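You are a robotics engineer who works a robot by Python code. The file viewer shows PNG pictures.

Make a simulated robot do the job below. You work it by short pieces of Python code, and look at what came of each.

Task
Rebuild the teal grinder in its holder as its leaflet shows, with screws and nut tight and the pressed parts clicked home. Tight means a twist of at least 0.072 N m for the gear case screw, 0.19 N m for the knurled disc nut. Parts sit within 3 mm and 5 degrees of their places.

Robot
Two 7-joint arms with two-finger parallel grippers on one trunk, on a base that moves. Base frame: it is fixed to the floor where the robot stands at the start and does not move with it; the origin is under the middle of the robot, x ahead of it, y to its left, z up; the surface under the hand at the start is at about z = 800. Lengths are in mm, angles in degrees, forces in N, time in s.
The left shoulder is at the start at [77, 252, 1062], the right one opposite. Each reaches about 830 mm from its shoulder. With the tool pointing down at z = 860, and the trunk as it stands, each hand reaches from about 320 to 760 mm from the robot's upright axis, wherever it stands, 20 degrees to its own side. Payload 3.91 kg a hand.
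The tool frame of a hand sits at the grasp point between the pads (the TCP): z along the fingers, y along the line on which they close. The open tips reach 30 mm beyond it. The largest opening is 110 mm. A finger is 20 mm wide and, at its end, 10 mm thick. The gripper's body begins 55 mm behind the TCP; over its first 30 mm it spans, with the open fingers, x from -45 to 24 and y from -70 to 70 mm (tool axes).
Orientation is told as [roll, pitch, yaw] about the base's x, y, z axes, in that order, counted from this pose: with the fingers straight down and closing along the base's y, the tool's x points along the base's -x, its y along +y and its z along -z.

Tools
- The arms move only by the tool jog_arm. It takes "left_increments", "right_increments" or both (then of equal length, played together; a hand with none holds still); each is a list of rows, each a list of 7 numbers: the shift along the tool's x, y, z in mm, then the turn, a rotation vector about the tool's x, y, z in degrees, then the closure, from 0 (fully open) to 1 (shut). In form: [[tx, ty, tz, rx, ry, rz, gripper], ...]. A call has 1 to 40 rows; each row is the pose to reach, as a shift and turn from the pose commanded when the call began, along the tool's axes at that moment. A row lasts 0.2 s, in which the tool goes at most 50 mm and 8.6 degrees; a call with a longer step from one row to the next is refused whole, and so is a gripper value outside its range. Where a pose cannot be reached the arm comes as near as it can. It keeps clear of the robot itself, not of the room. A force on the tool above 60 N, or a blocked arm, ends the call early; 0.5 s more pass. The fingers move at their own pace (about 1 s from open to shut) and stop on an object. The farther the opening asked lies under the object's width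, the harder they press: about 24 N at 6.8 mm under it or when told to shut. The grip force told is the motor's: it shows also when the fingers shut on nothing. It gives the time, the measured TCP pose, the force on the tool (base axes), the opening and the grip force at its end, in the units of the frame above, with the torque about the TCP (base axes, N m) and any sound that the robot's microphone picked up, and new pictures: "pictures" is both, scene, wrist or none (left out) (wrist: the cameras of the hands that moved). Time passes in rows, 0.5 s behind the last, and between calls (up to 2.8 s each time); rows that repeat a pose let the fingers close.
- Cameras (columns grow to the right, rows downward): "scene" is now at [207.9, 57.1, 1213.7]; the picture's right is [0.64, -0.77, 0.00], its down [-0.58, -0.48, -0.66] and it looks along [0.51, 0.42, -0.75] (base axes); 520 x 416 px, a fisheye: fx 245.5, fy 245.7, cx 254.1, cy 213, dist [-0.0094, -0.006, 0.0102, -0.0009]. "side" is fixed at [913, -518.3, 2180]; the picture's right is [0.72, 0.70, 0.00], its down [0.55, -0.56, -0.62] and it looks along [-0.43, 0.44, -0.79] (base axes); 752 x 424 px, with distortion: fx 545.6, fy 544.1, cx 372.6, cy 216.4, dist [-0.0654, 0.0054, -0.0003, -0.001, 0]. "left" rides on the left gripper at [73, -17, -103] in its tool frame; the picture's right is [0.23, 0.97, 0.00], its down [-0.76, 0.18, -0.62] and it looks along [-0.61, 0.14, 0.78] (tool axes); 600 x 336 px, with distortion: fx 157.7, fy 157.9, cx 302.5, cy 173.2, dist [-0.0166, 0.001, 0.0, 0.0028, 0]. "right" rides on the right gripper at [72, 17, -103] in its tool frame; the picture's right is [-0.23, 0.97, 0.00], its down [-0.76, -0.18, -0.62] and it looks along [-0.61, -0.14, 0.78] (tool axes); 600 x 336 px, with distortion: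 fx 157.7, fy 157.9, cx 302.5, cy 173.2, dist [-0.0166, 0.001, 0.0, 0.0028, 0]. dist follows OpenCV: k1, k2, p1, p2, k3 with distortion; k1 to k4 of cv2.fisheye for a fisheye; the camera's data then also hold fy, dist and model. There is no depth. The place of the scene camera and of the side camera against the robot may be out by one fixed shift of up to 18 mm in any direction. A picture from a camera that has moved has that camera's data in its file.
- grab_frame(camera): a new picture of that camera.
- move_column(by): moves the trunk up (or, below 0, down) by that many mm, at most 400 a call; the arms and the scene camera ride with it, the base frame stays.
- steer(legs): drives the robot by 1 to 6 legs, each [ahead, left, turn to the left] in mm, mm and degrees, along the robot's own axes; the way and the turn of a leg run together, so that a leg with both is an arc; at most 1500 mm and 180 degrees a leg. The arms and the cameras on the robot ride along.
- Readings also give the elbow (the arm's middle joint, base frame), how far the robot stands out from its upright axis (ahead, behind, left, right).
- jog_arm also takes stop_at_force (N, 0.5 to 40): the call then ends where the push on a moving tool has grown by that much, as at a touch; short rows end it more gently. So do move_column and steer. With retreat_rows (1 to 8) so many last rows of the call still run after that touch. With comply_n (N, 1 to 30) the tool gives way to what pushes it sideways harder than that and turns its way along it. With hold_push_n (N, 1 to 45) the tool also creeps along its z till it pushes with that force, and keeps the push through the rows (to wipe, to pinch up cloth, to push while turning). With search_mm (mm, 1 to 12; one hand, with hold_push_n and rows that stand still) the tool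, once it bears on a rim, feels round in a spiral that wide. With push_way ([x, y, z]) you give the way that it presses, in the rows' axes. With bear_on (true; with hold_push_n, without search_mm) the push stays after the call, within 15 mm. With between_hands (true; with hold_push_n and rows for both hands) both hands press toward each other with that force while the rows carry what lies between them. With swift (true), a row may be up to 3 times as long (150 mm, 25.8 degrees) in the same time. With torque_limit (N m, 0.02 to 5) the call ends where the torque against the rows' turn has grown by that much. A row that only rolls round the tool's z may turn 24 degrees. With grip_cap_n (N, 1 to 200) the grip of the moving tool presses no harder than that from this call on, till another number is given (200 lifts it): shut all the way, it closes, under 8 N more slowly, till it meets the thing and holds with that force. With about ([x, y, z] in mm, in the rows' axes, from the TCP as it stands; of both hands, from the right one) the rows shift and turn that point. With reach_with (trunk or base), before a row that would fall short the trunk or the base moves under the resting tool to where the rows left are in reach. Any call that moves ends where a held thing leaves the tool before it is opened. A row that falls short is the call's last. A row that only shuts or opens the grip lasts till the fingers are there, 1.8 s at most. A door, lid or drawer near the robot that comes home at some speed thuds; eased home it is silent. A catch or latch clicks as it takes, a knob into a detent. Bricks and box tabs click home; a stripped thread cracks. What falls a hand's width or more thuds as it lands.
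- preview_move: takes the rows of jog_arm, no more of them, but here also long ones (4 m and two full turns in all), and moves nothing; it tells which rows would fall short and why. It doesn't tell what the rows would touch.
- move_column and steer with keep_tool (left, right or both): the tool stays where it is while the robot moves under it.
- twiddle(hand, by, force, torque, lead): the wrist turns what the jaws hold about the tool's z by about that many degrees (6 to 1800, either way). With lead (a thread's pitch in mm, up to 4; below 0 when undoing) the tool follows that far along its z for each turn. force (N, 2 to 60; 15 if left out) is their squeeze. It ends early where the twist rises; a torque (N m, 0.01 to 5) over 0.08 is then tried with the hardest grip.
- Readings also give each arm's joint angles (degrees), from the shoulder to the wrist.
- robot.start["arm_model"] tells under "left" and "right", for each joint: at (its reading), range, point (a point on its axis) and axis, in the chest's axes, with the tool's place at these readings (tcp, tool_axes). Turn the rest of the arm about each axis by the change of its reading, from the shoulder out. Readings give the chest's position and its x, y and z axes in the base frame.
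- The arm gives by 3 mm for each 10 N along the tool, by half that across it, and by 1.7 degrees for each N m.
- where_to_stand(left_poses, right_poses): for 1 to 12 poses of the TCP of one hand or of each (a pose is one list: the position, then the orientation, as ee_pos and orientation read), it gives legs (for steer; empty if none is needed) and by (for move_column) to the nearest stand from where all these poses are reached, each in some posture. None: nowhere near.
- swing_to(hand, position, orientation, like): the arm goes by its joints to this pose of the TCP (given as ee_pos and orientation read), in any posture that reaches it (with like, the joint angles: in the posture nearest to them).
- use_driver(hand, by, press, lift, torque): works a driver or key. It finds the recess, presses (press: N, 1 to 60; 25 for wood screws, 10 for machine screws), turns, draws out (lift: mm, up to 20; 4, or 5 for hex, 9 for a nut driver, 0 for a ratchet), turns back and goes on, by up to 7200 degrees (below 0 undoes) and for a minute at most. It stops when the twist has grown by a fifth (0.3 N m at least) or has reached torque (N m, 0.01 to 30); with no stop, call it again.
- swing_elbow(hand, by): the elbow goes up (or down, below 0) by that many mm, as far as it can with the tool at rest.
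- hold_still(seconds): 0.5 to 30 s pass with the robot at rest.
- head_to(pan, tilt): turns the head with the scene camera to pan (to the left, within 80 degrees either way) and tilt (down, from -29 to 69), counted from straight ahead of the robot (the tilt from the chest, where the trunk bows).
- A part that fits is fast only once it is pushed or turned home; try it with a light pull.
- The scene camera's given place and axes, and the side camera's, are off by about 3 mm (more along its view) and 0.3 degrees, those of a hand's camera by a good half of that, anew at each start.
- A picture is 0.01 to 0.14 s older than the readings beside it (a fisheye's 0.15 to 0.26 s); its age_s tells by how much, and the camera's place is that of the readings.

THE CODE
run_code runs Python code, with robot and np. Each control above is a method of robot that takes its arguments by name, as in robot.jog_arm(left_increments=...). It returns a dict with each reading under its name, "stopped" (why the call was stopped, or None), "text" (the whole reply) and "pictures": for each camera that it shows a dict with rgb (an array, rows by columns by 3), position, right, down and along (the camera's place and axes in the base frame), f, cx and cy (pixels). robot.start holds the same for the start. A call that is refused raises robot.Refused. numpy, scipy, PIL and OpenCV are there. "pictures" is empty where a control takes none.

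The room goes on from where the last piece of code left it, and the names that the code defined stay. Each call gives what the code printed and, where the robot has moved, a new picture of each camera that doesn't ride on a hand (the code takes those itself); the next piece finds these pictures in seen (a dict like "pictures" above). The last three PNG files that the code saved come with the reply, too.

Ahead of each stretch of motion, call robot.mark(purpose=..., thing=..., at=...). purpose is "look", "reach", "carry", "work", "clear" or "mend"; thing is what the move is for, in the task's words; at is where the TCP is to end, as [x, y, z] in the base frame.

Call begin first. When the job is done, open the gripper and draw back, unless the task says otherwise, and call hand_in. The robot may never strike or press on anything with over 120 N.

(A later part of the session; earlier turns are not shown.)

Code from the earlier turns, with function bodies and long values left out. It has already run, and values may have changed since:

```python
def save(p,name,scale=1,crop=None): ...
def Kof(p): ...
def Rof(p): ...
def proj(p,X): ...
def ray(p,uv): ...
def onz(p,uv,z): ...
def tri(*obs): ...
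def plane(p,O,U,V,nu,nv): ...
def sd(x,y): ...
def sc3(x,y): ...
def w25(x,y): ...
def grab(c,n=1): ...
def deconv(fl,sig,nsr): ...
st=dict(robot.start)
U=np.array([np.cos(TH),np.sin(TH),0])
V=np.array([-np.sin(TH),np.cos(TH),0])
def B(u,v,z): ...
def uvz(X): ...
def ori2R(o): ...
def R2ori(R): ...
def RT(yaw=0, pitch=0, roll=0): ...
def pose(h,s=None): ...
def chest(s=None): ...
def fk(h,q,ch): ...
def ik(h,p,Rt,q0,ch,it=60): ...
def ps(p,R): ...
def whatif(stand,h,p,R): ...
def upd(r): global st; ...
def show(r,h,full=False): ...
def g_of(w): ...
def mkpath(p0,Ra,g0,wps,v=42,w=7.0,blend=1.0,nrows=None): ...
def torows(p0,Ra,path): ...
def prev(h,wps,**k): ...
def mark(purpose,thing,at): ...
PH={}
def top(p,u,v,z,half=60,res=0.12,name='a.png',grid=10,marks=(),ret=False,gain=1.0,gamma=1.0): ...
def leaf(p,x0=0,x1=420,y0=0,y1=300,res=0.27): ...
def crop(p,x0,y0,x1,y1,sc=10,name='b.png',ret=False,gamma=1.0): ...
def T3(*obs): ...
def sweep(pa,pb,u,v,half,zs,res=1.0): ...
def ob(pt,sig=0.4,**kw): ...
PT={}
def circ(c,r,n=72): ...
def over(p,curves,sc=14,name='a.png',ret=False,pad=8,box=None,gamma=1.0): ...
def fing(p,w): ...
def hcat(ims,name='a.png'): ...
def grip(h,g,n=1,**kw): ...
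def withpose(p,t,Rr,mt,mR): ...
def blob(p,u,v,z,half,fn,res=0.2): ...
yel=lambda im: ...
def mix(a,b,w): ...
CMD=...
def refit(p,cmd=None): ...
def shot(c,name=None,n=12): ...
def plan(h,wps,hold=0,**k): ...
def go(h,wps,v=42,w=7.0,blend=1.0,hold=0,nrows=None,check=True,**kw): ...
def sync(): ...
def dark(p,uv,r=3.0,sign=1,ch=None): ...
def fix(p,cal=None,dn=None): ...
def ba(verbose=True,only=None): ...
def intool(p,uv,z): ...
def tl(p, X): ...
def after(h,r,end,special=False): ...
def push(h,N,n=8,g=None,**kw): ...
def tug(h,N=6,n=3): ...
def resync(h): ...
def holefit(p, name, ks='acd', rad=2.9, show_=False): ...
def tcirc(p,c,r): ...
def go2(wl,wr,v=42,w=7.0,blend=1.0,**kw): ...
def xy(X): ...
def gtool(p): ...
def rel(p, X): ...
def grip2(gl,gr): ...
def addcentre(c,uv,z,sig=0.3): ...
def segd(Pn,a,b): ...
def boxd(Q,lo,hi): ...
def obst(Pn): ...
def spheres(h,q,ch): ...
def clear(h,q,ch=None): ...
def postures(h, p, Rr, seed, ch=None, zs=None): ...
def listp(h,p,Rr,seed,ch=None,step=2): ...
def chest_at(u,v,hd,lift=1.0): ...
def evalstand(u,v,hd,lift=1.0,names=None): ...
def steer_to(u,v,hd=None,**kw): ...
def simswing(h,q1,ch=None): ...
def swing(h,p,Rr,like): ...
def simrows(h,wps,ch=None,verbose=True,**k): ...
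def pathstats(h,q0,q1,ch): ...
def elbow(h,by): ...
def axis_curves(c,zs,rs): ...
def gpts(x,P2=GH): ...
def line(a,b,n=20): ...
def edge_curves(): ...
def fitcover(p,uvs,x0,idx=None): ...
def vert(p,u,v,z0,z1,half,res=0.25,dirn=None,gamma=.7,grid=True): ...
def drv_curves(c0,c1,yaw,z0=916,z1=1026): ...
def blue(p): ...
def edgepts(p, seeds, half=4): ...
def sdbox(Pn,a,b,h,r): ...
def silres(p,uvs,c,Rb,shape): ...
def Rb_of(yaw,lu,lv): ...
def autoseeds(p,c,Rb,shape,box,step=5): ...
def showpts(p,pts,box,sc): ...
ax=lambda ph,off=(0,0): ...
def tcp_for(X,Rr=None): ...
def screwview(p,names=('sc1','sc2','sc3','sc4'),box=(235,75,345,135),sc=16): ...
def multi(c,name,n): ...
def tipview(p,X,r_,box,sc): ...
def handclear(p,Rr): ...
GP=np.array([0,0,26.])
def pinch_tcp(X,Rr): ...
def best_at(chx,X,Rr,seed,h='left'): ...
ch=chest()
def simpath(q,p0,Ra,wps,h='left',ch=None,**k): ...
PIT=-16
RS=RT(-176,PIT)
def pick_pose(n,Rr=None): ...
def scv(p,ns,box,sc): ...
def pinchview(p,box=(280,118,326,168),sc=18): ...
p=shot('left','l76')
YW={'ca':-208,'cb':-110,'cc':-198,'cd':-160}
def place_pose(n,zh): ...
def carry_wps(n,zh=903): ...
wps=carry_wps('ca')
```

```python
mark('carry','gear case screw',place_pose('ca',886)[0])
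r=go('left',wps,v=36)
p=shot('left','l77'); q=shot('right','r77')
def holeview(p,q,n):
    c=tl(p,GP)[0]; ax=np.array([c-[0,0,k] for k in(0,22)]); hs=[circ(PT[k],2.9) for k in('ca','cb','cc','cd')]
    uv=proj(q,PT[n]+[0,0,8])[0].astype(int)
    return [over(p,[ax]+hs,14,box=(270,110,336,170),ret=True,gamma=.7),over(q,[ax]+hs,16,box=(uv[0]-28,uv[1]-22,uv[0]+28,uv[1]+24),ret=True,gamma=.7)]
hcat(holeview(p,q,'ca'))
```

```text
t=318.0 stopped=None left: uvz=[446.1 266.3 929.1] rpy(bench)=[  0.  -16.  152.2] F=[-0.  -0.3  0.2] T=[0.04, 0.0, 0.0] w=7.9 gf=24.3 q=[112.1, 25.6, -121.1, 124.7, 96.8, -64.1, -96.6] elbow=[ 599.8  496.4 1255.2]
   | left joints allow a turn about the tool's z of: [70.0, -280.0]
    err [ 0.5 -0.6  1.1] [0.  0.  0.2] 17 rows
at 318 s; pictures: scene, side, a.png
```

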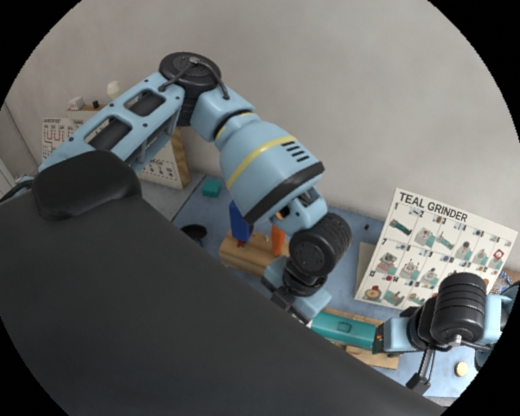

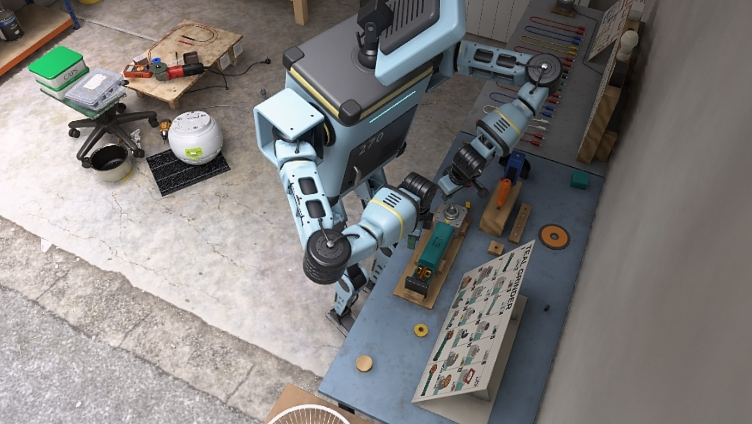

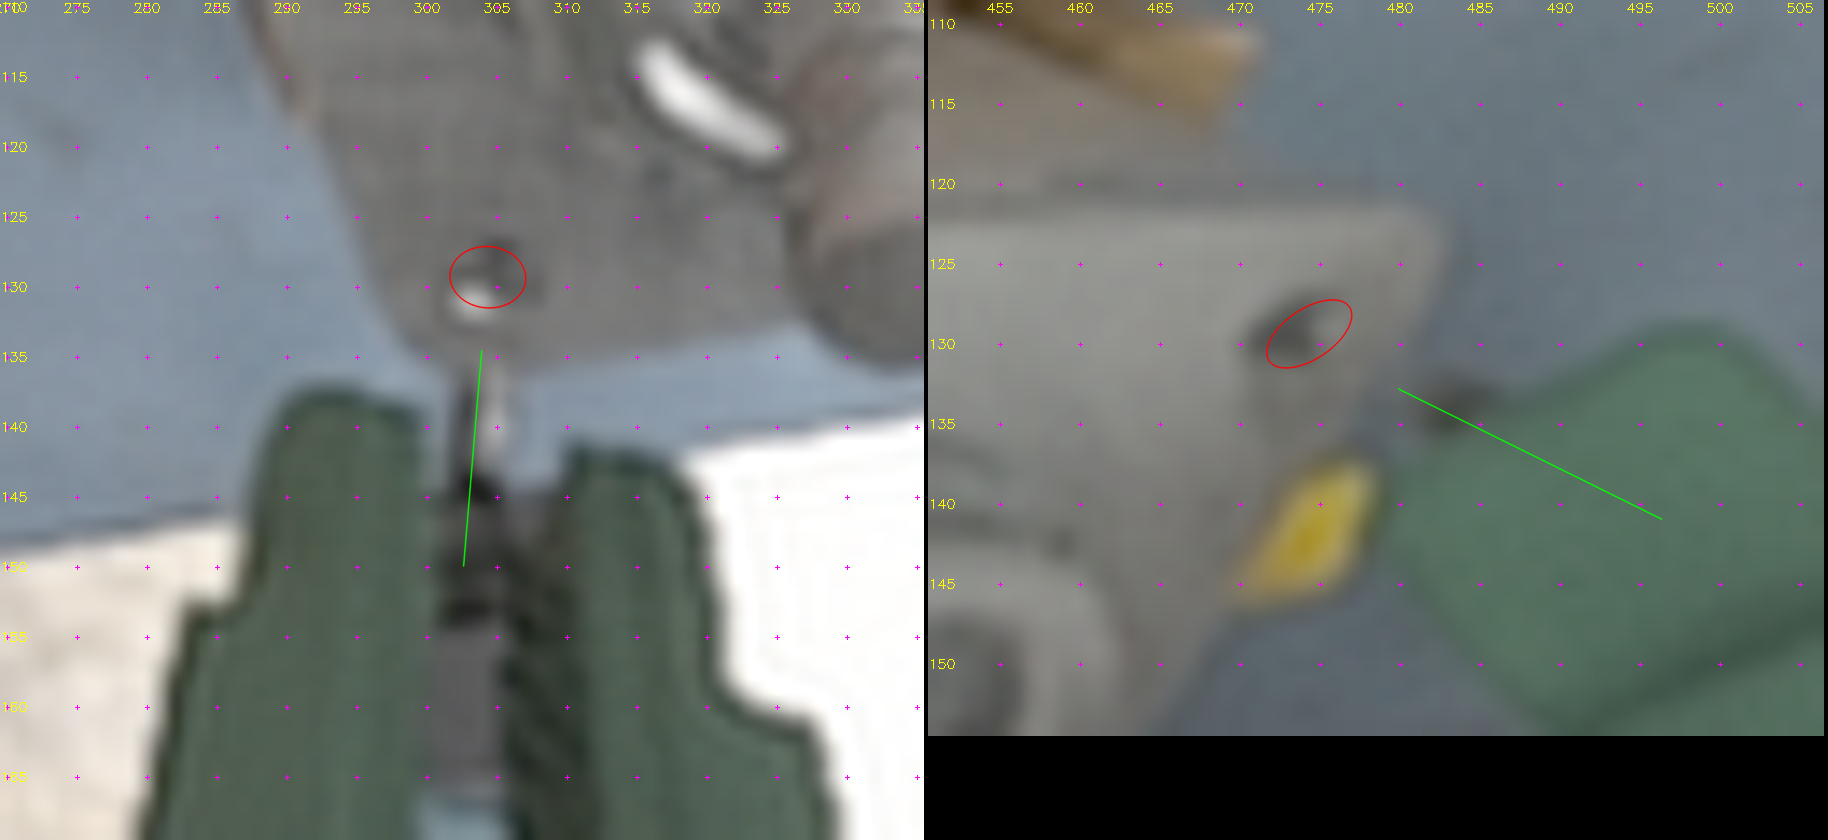

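```python
SL=17.8
def offs(p,q,n,hl,hr,tl_=None,tr_=None):
    c=tl(p,GP)[0]; tip=c-[0,0,SL]
    tL=onz(p,tl_,tip[2]) if tl_ is not None else tip
    dl=onz(p,hl,872.2)-tL; out={'left':uvz(dl)[:2]}
    if hr is not None:
        tR=onz(q,tr_,tip[2]); dr=onz(q,hr,872.2)-tR; out['right']=uvz(dr)[:2]
        dL=xy(PT[n]-p['position']); dL/=np.linalg.norm(dL); dR=xy(PT[n]-q['position']); dR/=np.linalg.norm(dR)
        nL=np.cross([0,0,1],dL); nR=np.cross([0,0,1],dR)
        # unknown: u,v correction and the tip's height error
        kL=np.linalg.norm(xy(PT[n]-p['position']))/(p['position'][2]-tip[2]); kR=np.linalg.norm(xy(PT[n]-q['position']))/(q['position'][2]-tip[2])
        A=[[nL@U/.3,nL@V/.3,0],[nR@U/.5,nR@V/.5,0],[dL@U/.5,dL@V/.5,-kL/.5],[dR@U/.8,dR@V/.8,-kR/.8],[0,0,1/0.8]]; b=[dl@nL/.3,dr@nR/.5,dl@dL/.5,dr@dR/.8,0]
        out['both']=np.linalg.lstsq(np.array(A),np.array(b),rcond=None)[0].round(2)
    return out
print(offs(p,q,'ca',(304.5,129.6),(473.7,129.2),(303.8,137.5),(483.5,134.2)),offs(p,q,'ca',(304.5,129.6),None))
hcat([crop(p,294,122,316,150,30,ret=True),crop(q,466,122,492,142,34,ret=True)])
```

```text
{'left': array([-0.7,  0.2]), 'right': array([-0.9, -1.5]), 'both': array([-0.68,  0.02,  0.36])} {'left': array([-1.1,  0.1])}
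at 318 s; pictures: a.png
```

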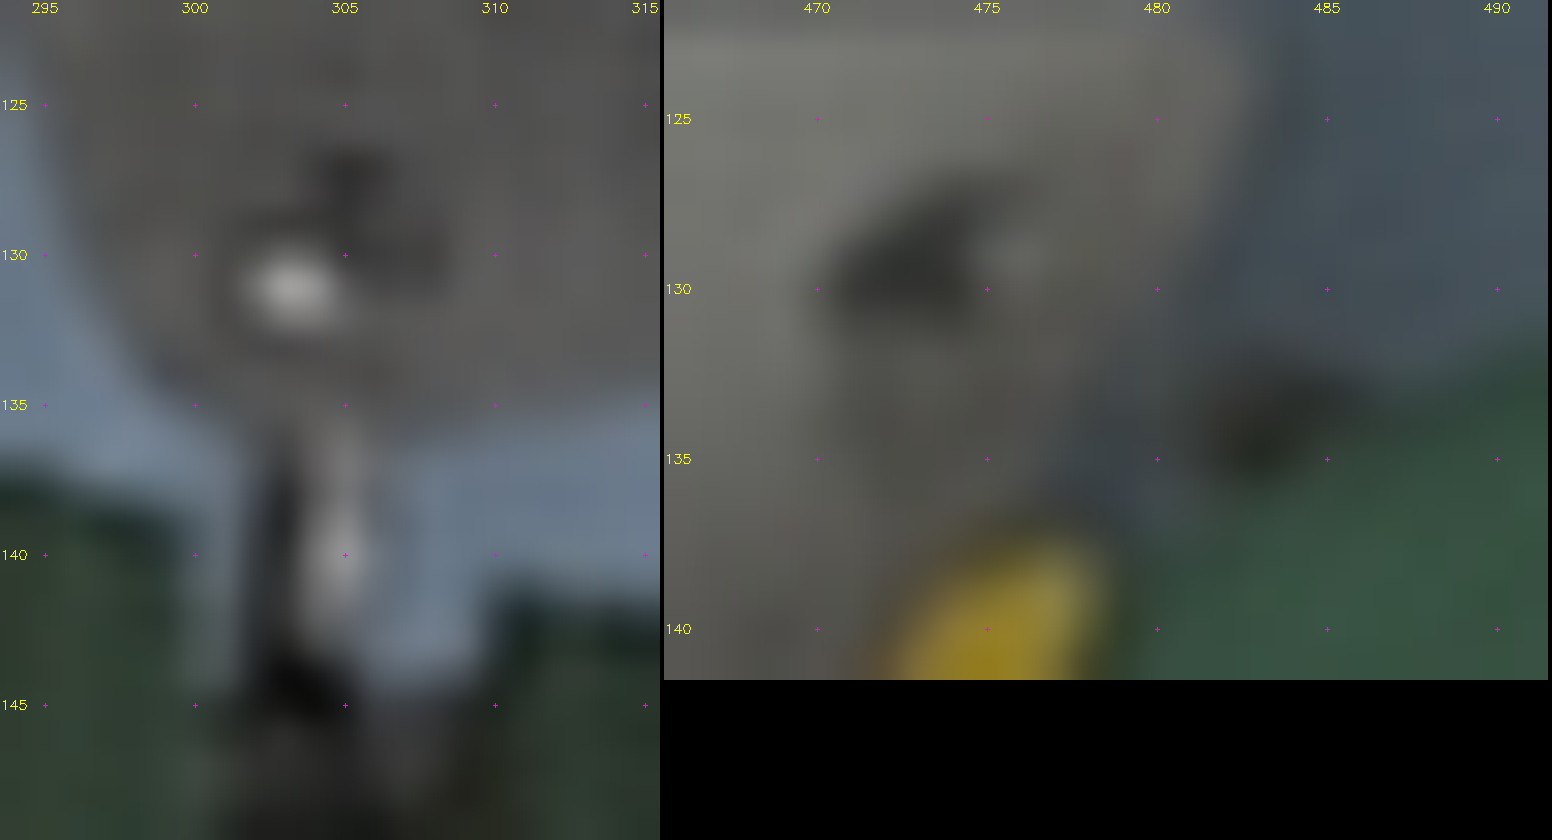

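```python
def insert(du,dv,zh=882.5,v=3.2):
    pc,Rc=CMD['left']; zc=(pc+Rc@GP)[2]; a=pc+B(du,dv,0)
    return go('left',[(a-[0,0,min(5,zc-892)],Rc,1.0),(a-[0,0,zc-zh],Rc,1.0)],v=v,stop_at_force=2.5,blend=0)
r=insert(-0.7,0.0)
p=shot('left','l78'); q=shot('right','r78'); print('head z',tl(p,GP)[0][2])
hcat(holeview(p,q,'ca'))
```

```text
t=320.4 stopped=stopped in row 9 (left hand): the force on the tool changed by as much as was asked; the commanded pose now lies on the row's line, as far along as the tool got left: uvz=[444.8 266.6 908.1] rpy(bench)=[  0.  -16.  152.2] F=[-0.9  0.6  1.4] T=[0.03, 0.01, -0.02] w=7.9 gf=23.8 q=[109.6, 24.8, -122.4, 123.4, 94.0, -63.0, -96.2] elbow=[ 598.9  489.1 1240.2]
   | left joints allow a turn about the tool's z of: [70.0, -280.0]
   | stopped in row 9 (left hand): the force on the tool changed by as much as was asked; the commanded pose now lies on the row's line, as far along as the tool got
    err [-0.2 -0.1  0.6] [0.   0.   0.14] 9 rows
head z 883.3196810668538
at 320 s; pictures: scene, side, a.png
```

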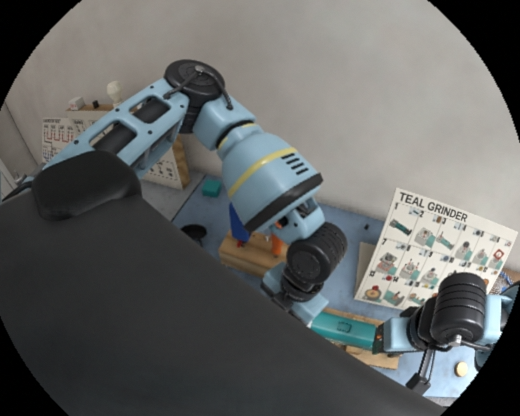

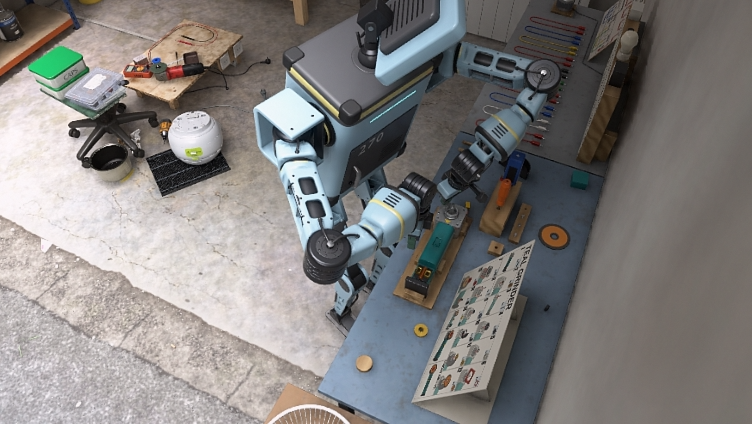

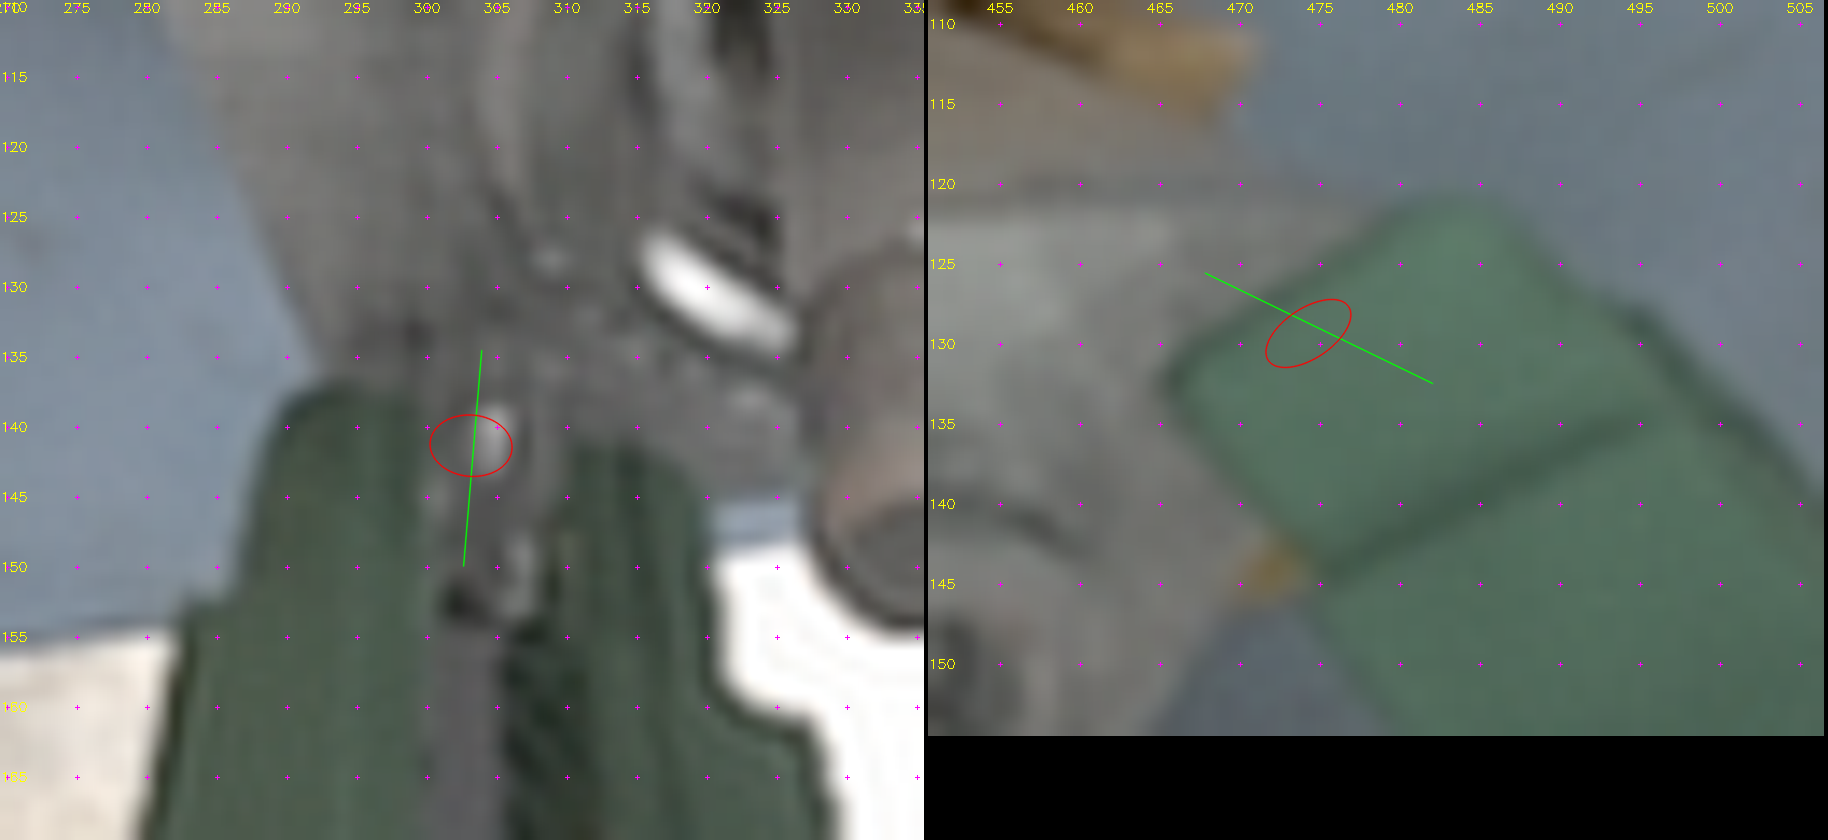

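```python
def fetch_wps(n,hz=22):
    p0,Rc=CMD['left']; t=pick_pose(n)+B(0,0.7,0); v1=uvz(t)[1]; yw=R2ori(Rc)[2]-19; yw=yw-360 if yw>60 else yw
    w=[(p0+[0,0,25],Rc,g_of(15)),(xy(p0)+[0,0,975],Rc,g_of(18)),(B(600,232,980),RT((-180+yw)/2,PIT),g_of(18)),(B(684,255,970),RT(-180,PIT),g_of(18))]
    w+=[(t+B(8,0,80),RS,g_of(18)),(t+[0,0,hz],RS,g_of(18))]
    return w
mark('clear','gear case screw',xy(CMD['left'][0])+[0,0,975])
r=grip('left',g_of(15)); resync('left')
p=shot('left','l79')
wps=fetch_wps('sc3')
print(simpath(np.array(st['left_joint angles']),*CMD['left'],wps+[(pick_pose('sc3'),RS,0)]))
hcat([crop(p,280,120,326,168,18,ret=True,gamma=.7)])
```

```text
t=321.0 stopped=None left: uvz=[444.8 266.5 908.1] rpy(bench)=[ 1.000e-01 -1.580e+01  1.518e+02] F=[-0.1  0.3  0. ] T=[0.0, 0.01, -0.01] w=15.0 gf=0.1 q=[109.6, 24.7, -122.4, 123.3, 94.0, -63.1, -96.6] elbow=[ 598.9  489.1 1240.2]
   | left joints allow a turn about the tool's z of: [70.0, -280.0]
(array([ 101.8760125 ,   40.69514021, -121.63538191,   83.36740489,
        108.05389536,  -64.14895136, -122.30644142]), (17, 'blue', 'fore', (np.float64(678.0), np.float64(367.0), np.float64(848.0))), np.float64(0.1), 1199)
at 321 s; pictures: scene, side, a.png
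```

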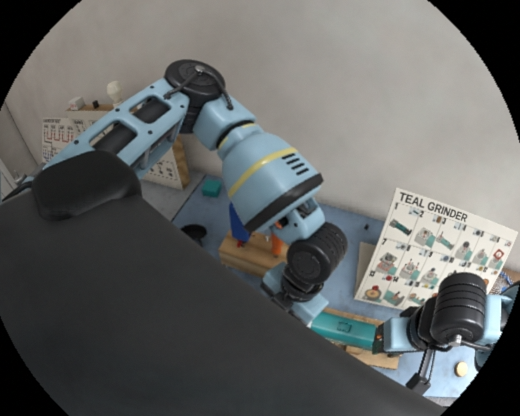

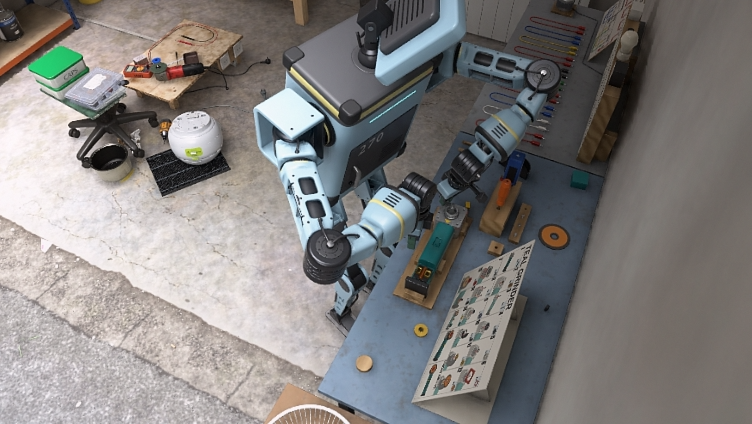

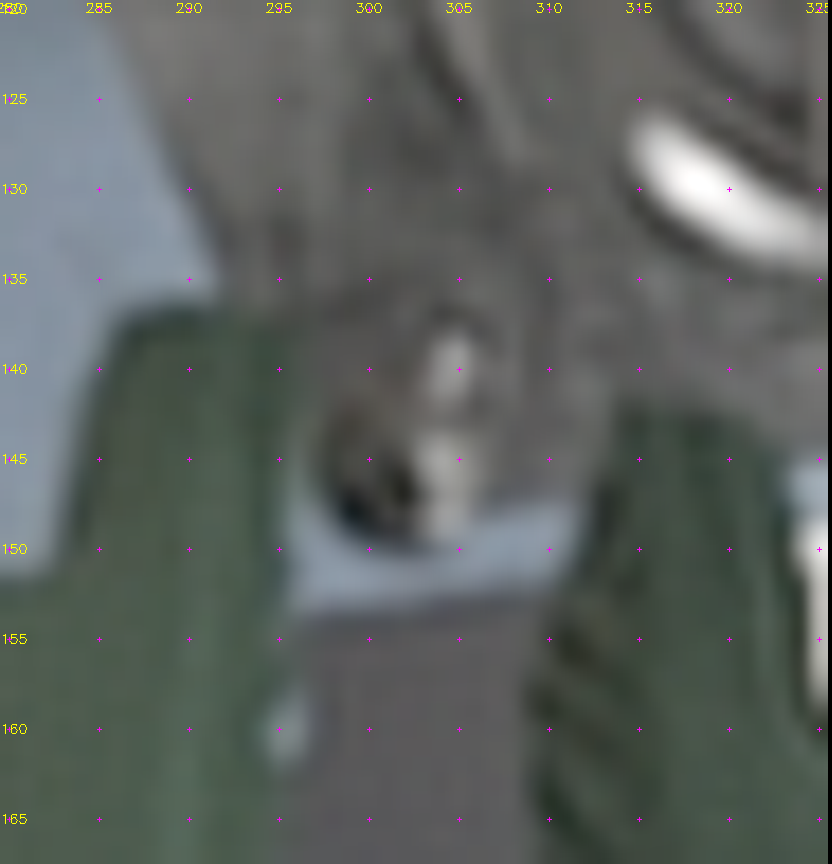

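```python
qn=np.array(st['left_joint angles'],float)
qa,_,_,_=simpath(qn,*CMD['left'],wps)
for n in('sc3','sc2','sc1'):
    out=[]
    for pit in(-12,-16,-22,-28):
        for yaw in(-205,-195,-185,-175,-160,-145):
            Rr=RT(yaw,pit); q_,w_,e_,ez=simpath(qa,wps[-1][0],wps[-1][1],[(pick_pose(n,Rr)+[0,0,40],Rr,0),(pick_pose(n,Rr),Rr,0)]); c=clear('left',q_,ch)
            out.append((c[0][0],pit,yaw,ez,c[0][1:],int(q_[6])))
    print(n,sorted(out,reverse=True)[:6])
fam=postures('left',pick_pose('sc3'),RS,qa,ch); print([(int(fk('left',q,ch)[2][3][2]),clear('left',q,ch)[0][0],q.round(0)[[0,2,4]].tolist()) for q in fam])
```

```text
sc3 [(33, -28, -160, 1178, ('blue', 'body'), -122), (30, -28, -175, 1177, ('blue', 'fore'), -133), (28, -28, -185, 1177, ('blue', 'fore'), -140), (27, -22, -175, 1189, ('blue', 'fore'), -127), (27, -22, -185, 1189, ('blue', 'fore'), -135), (27, -28, -195, 1177, ('blue', 'fore'), -147)]
sc2 [(27, -28, -175, 1171, ('blue', 'fore'), -131), (27, -28, -185, 1171, ('blue', 'fore'), -138), (26, -22, -175, 1184, ('blue', 'fore'), -125), (26, -22, -185, 1183, ('blue', 'fore'), -133), (26, -28, -195, 1171, ('blue', 'fore'), -146), (25, -22, -195, 1183, ('blue', 'fore'), -141)]
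sc1 [(32, -28, -205, 1164, ('blue', 'fore'), -152), (31, -28, -195, 1163, ('blue', 'fore'), -145), (30, -22, -205, 1177, ('blue', 'fore'), -147), (28, -28, -185, 1164, ('blue', 'fore'), -137), (27, -22, -195, 1177, ('blue', 'fore'), -140), (26, -16, -205, 1188, ('blue', 'fore'), -142)]
[(1254, 27, [114.0, -146.0, 128.0]), (1240, 27, [111.0, -140.0, 122.0]), (1220, 23, [107.0, -131.0, 115.0]), (1200, 18, [102.0, -122.0, 108.0]), (1178, 13, [96.0, -112.0, 102.0]), (1157, 7, [90.0, -102.0, 96.0]), (1135, 2, [83.0, -92.0, 91.0]), (1113, -3, [77.0, -82.0, 86.0]), (1091, -8, [71.0, -72.0, 81.0]), (1068, -13, [65.0, -62.0, 75.0]), (1046, -21, [59.0, -52.0, 69.0]), (1024, -29, [54.0, -43.0, 63.0]), (1004, -37, [50.0, -35.0, 56.0]), (986, -46, [47.0, -26.0, 48.0])]
at 321 s; pictures: none, as the robot has not moved
```

```python
PIT=-25; RS=RT(-172,PIT)
def fetch_wps(n,hz=22):
    p0,Rc=CMD['left']; t=pick_pose(n)+B(0,0.7,0); yw=R2ori(Rc)[2]-19; yw=yw-360 if yw>60 else yw
    w=[(p0+[0,0,25],Rc,g_of(15)),(xy(p0)+[0,0,975],Rc,g_of(18)),(B(600,232,980),RT((-180+yw)/2,PIT),g_of(18)),(B(686,255,968),RT(-180,PIT),g_of(18))]
    w+=[(t+B(8,0,75),RS,g_of(18)),(t+[0,0,hz],RS,g_of(18))]
    return w
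wps=fetch_wps('sc3')
print(simpath(qn,*CMD['left'],wps+[(pick_pose('sc3'),RS,0)]))
mark('reach','gear case screw',pick_pose('sc3'))
r=go('left',wps); print(clear('left',st['left_joint angles']))
p=shot('left','l80'); q=shot('right','r80')
hcat([scv(p,('sc2','sc3'),(285,115,350,165),14),over(q,[circ(PT['ca'],2.9),circ(PT['ca']+[0,0,7],4.5),circ(PT['ca']+[0,0,10.5],4.5)],24,box=(462,118,495,145),ret=True,gamma=.7)])
```

```text
(array([  98.51644328,   38.5242869 , -119.18741907,   73.50838924,
        118.24083101,  -70.95034999, -128.56093532]), (30, 'blue', 'fore', (np.float64(682.0), np.float64(368.0), np.float64(847.0))), np.float64(0.1), 1184)
t=324.3 stopped=None left: uvz=[681.5 369.9 869.7] rpy(bench)=[  -0.3  -25.4 -172. ] F=[-0.2 -0.7 -0.2] T=[-0.01, -0.03, 0.0] w=18.9 gf=0.1 q=[99.9, 40.3, -117.3, 75.8, 117.4, -73.7, -127.1] elbow=[ 581.8  580.4 1192.7]
   | left joints allow a turn about the tool's z of: [50.0, -310.0]
    err [0.  1.  0.7] [ 0.06  0.48 -0.13] 14 rows
[(38, 'blue', 'fore'), (50, 'wall', 'cam')]
at 324 s; pictures: scene, side, a.png
```

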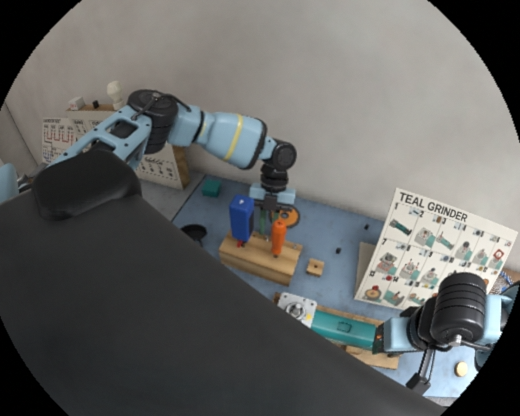

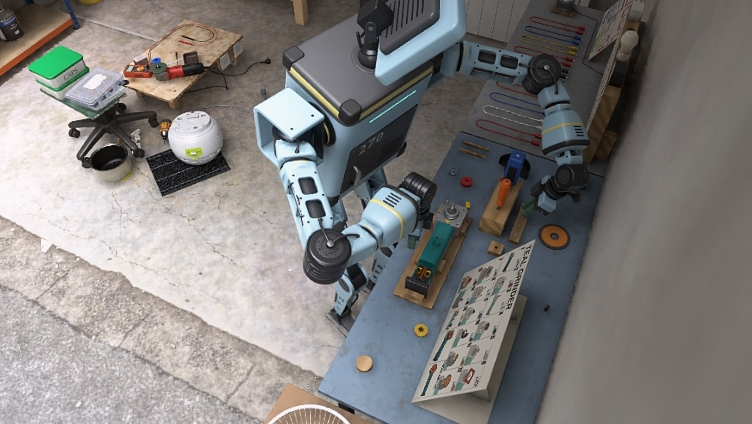

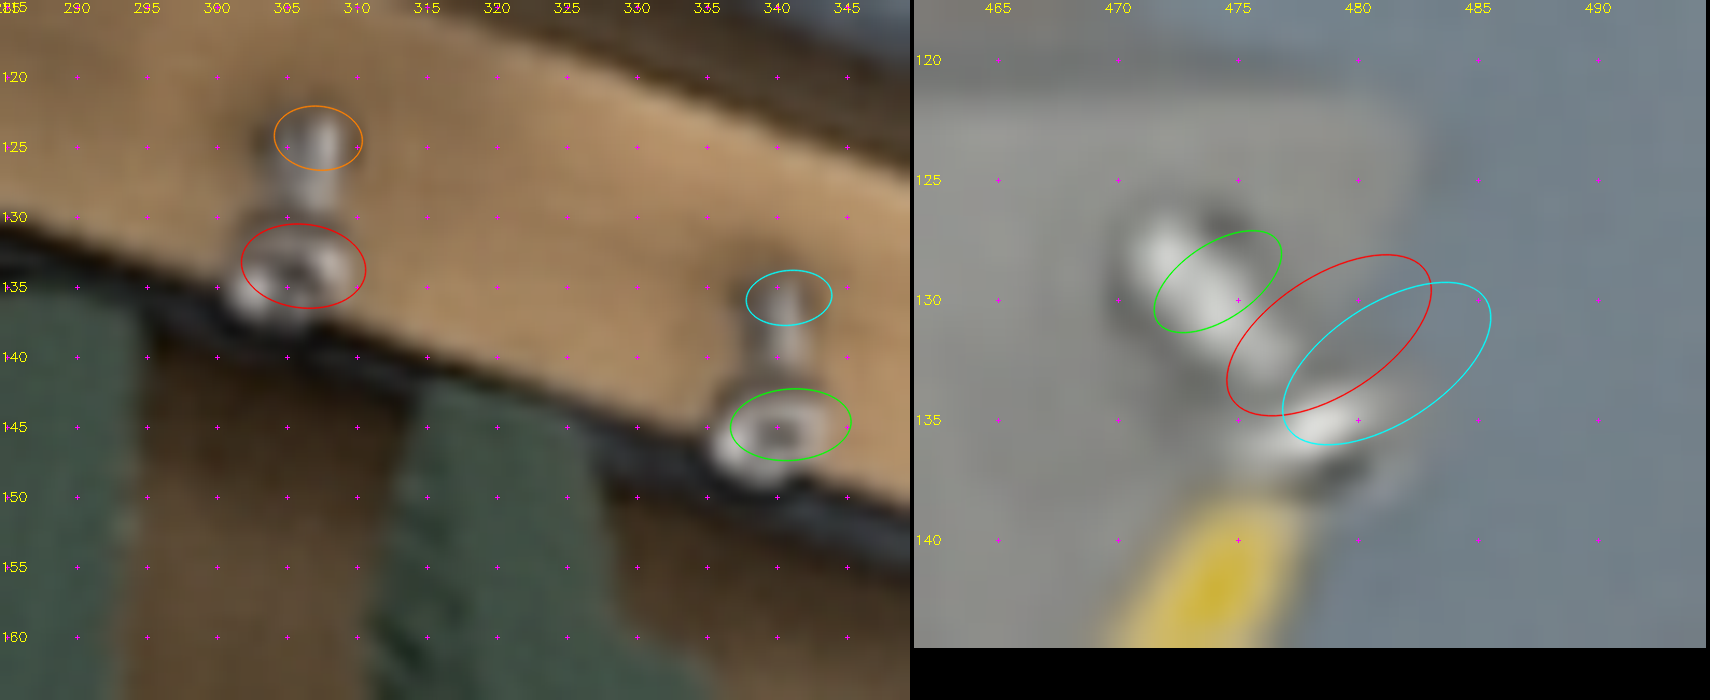

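```python
q=shot('right','r80',n=24); s=multi('scene','s80',24); d=multi('side','d80',16)
a=uvz(PT['ca'])
hcat([vert(q,a[0],a[1],860,900,16,0.05),vert(s,a[0],a[1],860,900,16,0.05),vert(d,a[0],a[1],860,900,16,0.05)],'a.png')
hcat([vert(PH['l79'],a[0],a[1],860,900,16,0.05),vert(PH['l78'],a[0],a[1],860,900,16,0.05),top(s,470,239,872,half=50,res=0.125,ret=True)],'b.png')
```

```text
at 324 s; pictures: a.png, b.png
```

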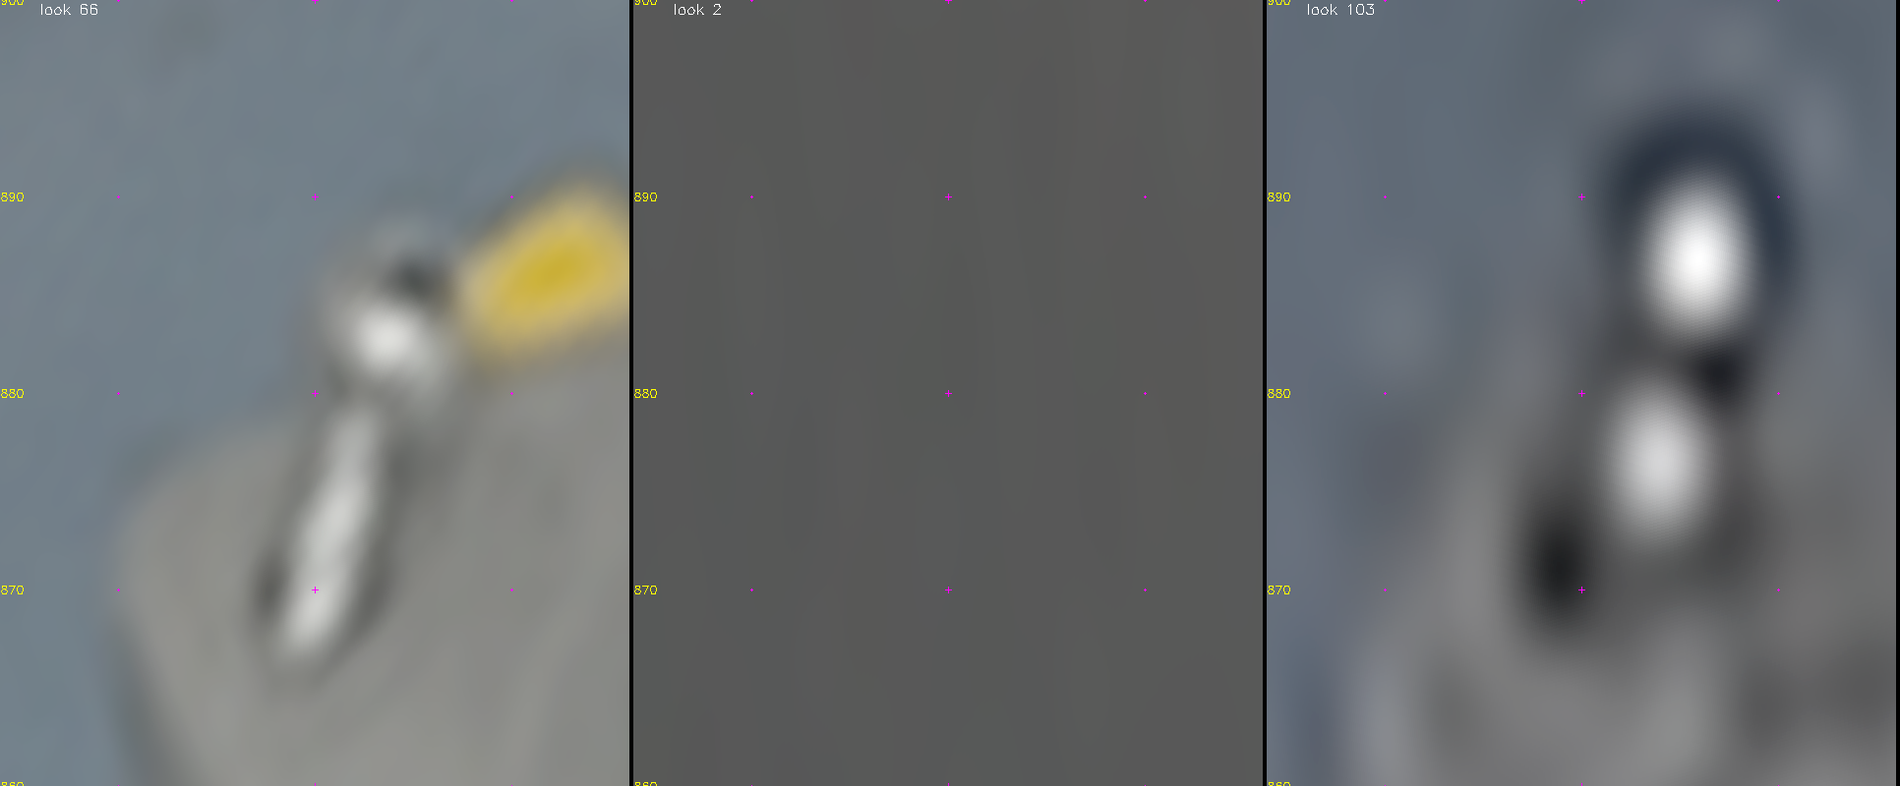

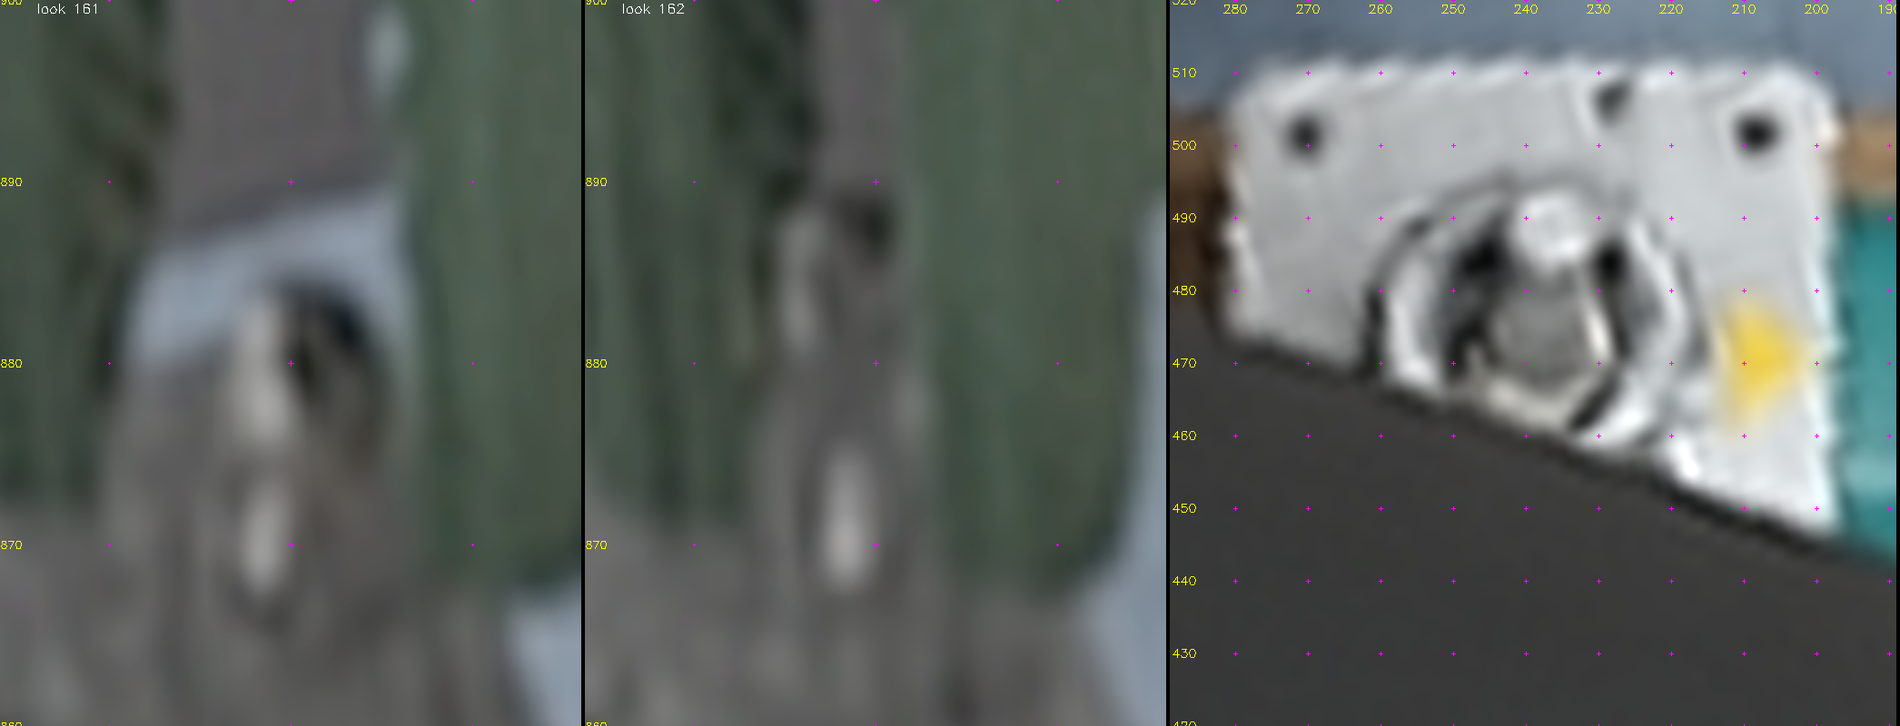

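```python
def pinch(n,p,uv):
    h=onz(p,uv,PT[n][2]); dxy=xy(h-tl(p,GP)[0]); print('head by picture',uvz(h),'offset',uvz(dxy)[:2])
    pc=CMD['left'][0]; t=xy(pc)+dxy*0.8+xy(pick_pose(n)+B(0,0.7,0)-pc)*0.2+[0,0,pick_pose(n)[2]]
    r=go('left',[(t,RS,g_of(17))],v=14); print(clear('left',st['left_joint angles']))
    return r
r=pinch('sc3',PH['l80'],(305.3,134.3))
p=shot('left','l81'); hcat([pinchview(p)])
```

```text
head by picture [669.2 367.  825.3] offset [-1.2 -1.2]
t=325.5 stopped=None left: uvz=[680.2 369.7 847.6] rpy(bench)=[  -0.3  -24.9 -171.6] F=[-0.3 -0.2 -0.8] T=[-0.01, -0.02, 0.0] w=17.7 gf=0.0 q=[98.4, 39.0, -118.7, 74.2, 117.5, -71.0, -127.6] elbow=[ 585.8  574.8 1182.8]
   | left joints allow a turn about the tool's z of: [40.0, -310.0]
    err [-0.3  1.6  0.6] [0.29 0.04 0.27] 4 rows
[(29, 'blue', 'fore'), (44, 'block', 'body')]
at 326 s; pictures: scene, side, a.png
```

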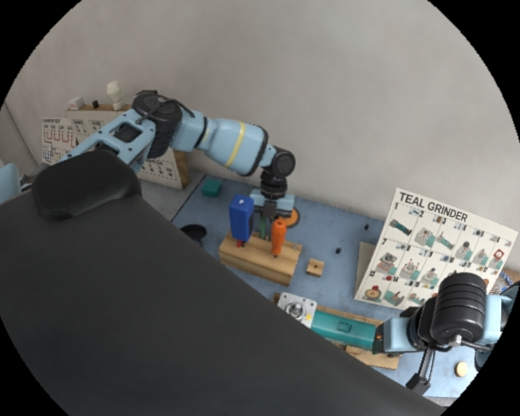

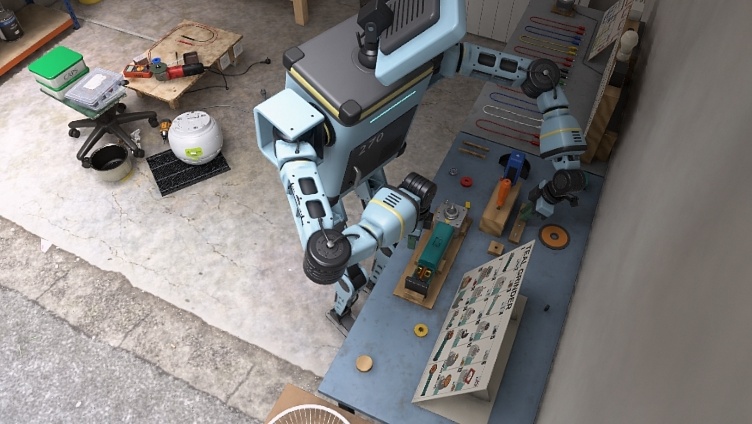

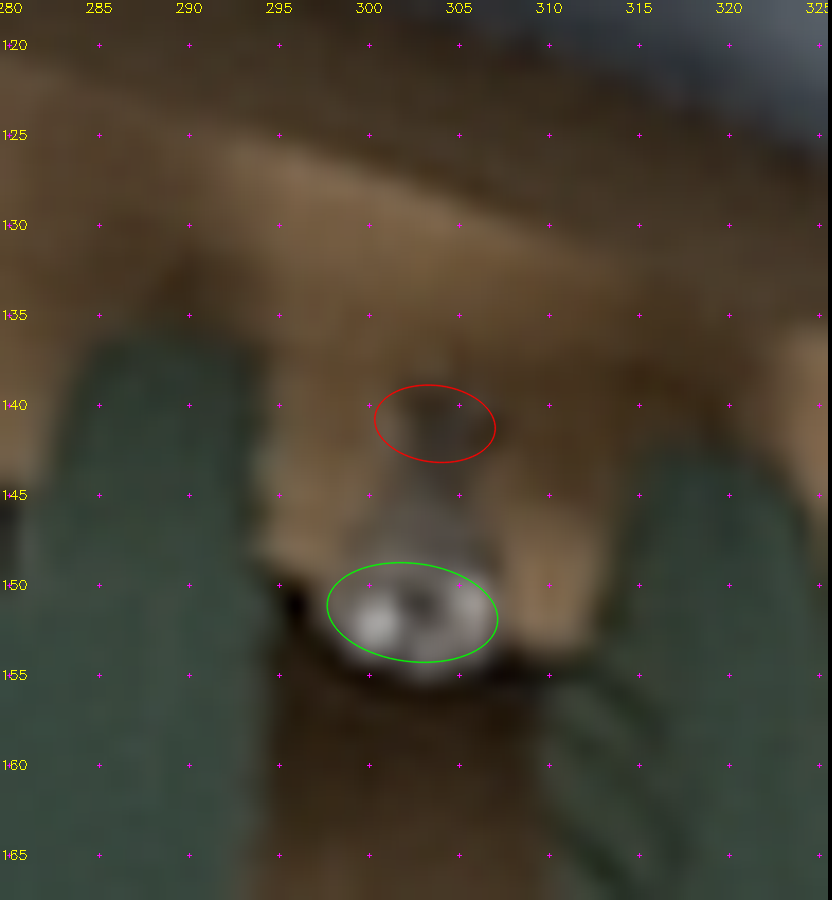

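```python
r=grip('left',1.0)
YW['cc']=-195
wps=carry_wps('cc',898)
print(simpath(np.array(st['left_joint angles']),*CMD['left'],wps,v=36), handclear(pinch_tcp(xy(PT['cc'])+[0,0,882],RT(-240,PIT)),RT(-240,PIT)))
mark('carry','gear case screw',place_pose('cc',883)[0])
r=go('left',wps,v=36)
p=shot('left','l82'); q=shot('right','r82')
def holeview(p,q,n):
    c=tl(p,GP)[0]; ax=np.array([c-[0,0,k] for k in(0,SL)]); hs=[circ(PT[n],3.2)]
    uv=proj(q,PT[n]+[0,0,6])[0].astype(int)
    return [over(p,[ax]+hs,26,box=(288,122,320,156),ret=True,gamma=.7),over(q,[ax]+hs,28,box=(uv[0]-17,uv[1]-14,uv[0]+17,uv[1]+16),ret=True,gamma=.7)]
hcat(holeview(p,q,'cc'))
```

```text
t=326.1 stopped=None left: uvz=[680.1 369.7 847.5] rpy(bench)=[  -0.3  -24.9 -171.6] F=[ 0.3  0.2 -0.1] T=[0.0, -0.03, -0.02] w=7.9 gf=23.7 q=[98.4, 39.0, -118.7, 74.2, 117.5, -71.0, -127.6] elbow=[ 585.8  574.8 1182.8]
   | left joints allow a turn about the tool's z of: [40.0, -310.0]
(array([ 107.02266232,   20.13985082, -116.47561204,   99.12431213,
        114.54188084,  -69.73044722, -107.55441518]), (30, 'blue', 'fore', (np.float64(680.0), np.float64(369.0), np.float64(849.0))), np.float64(0.1), 1227) (50, 'leaflet', 'cam')
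t=329.5 stopped=None left: uvz=[513.2 205.  921. ] rpy(bench)=[ 1.000e-01 -2.510e+01 -1.948e+02] F=[-0.7 -0.1 -0.2] T=[0.0, -0.01, 0.0] w=7.9 gf=23.9 q=[106.6, 20.4, -116.1, 99.2, 114.2, -69.9, -107.2] elbow=[ 597.7  463.1 1227.8]
   | left joints allow a turn about the tool's z of: [70.0, -300.0]
    err [ 1.3 -0.7 -0.6] [-0.1   0.09  0.24] 15 rows
at 329 s; pictures: scene, side, a.png
```

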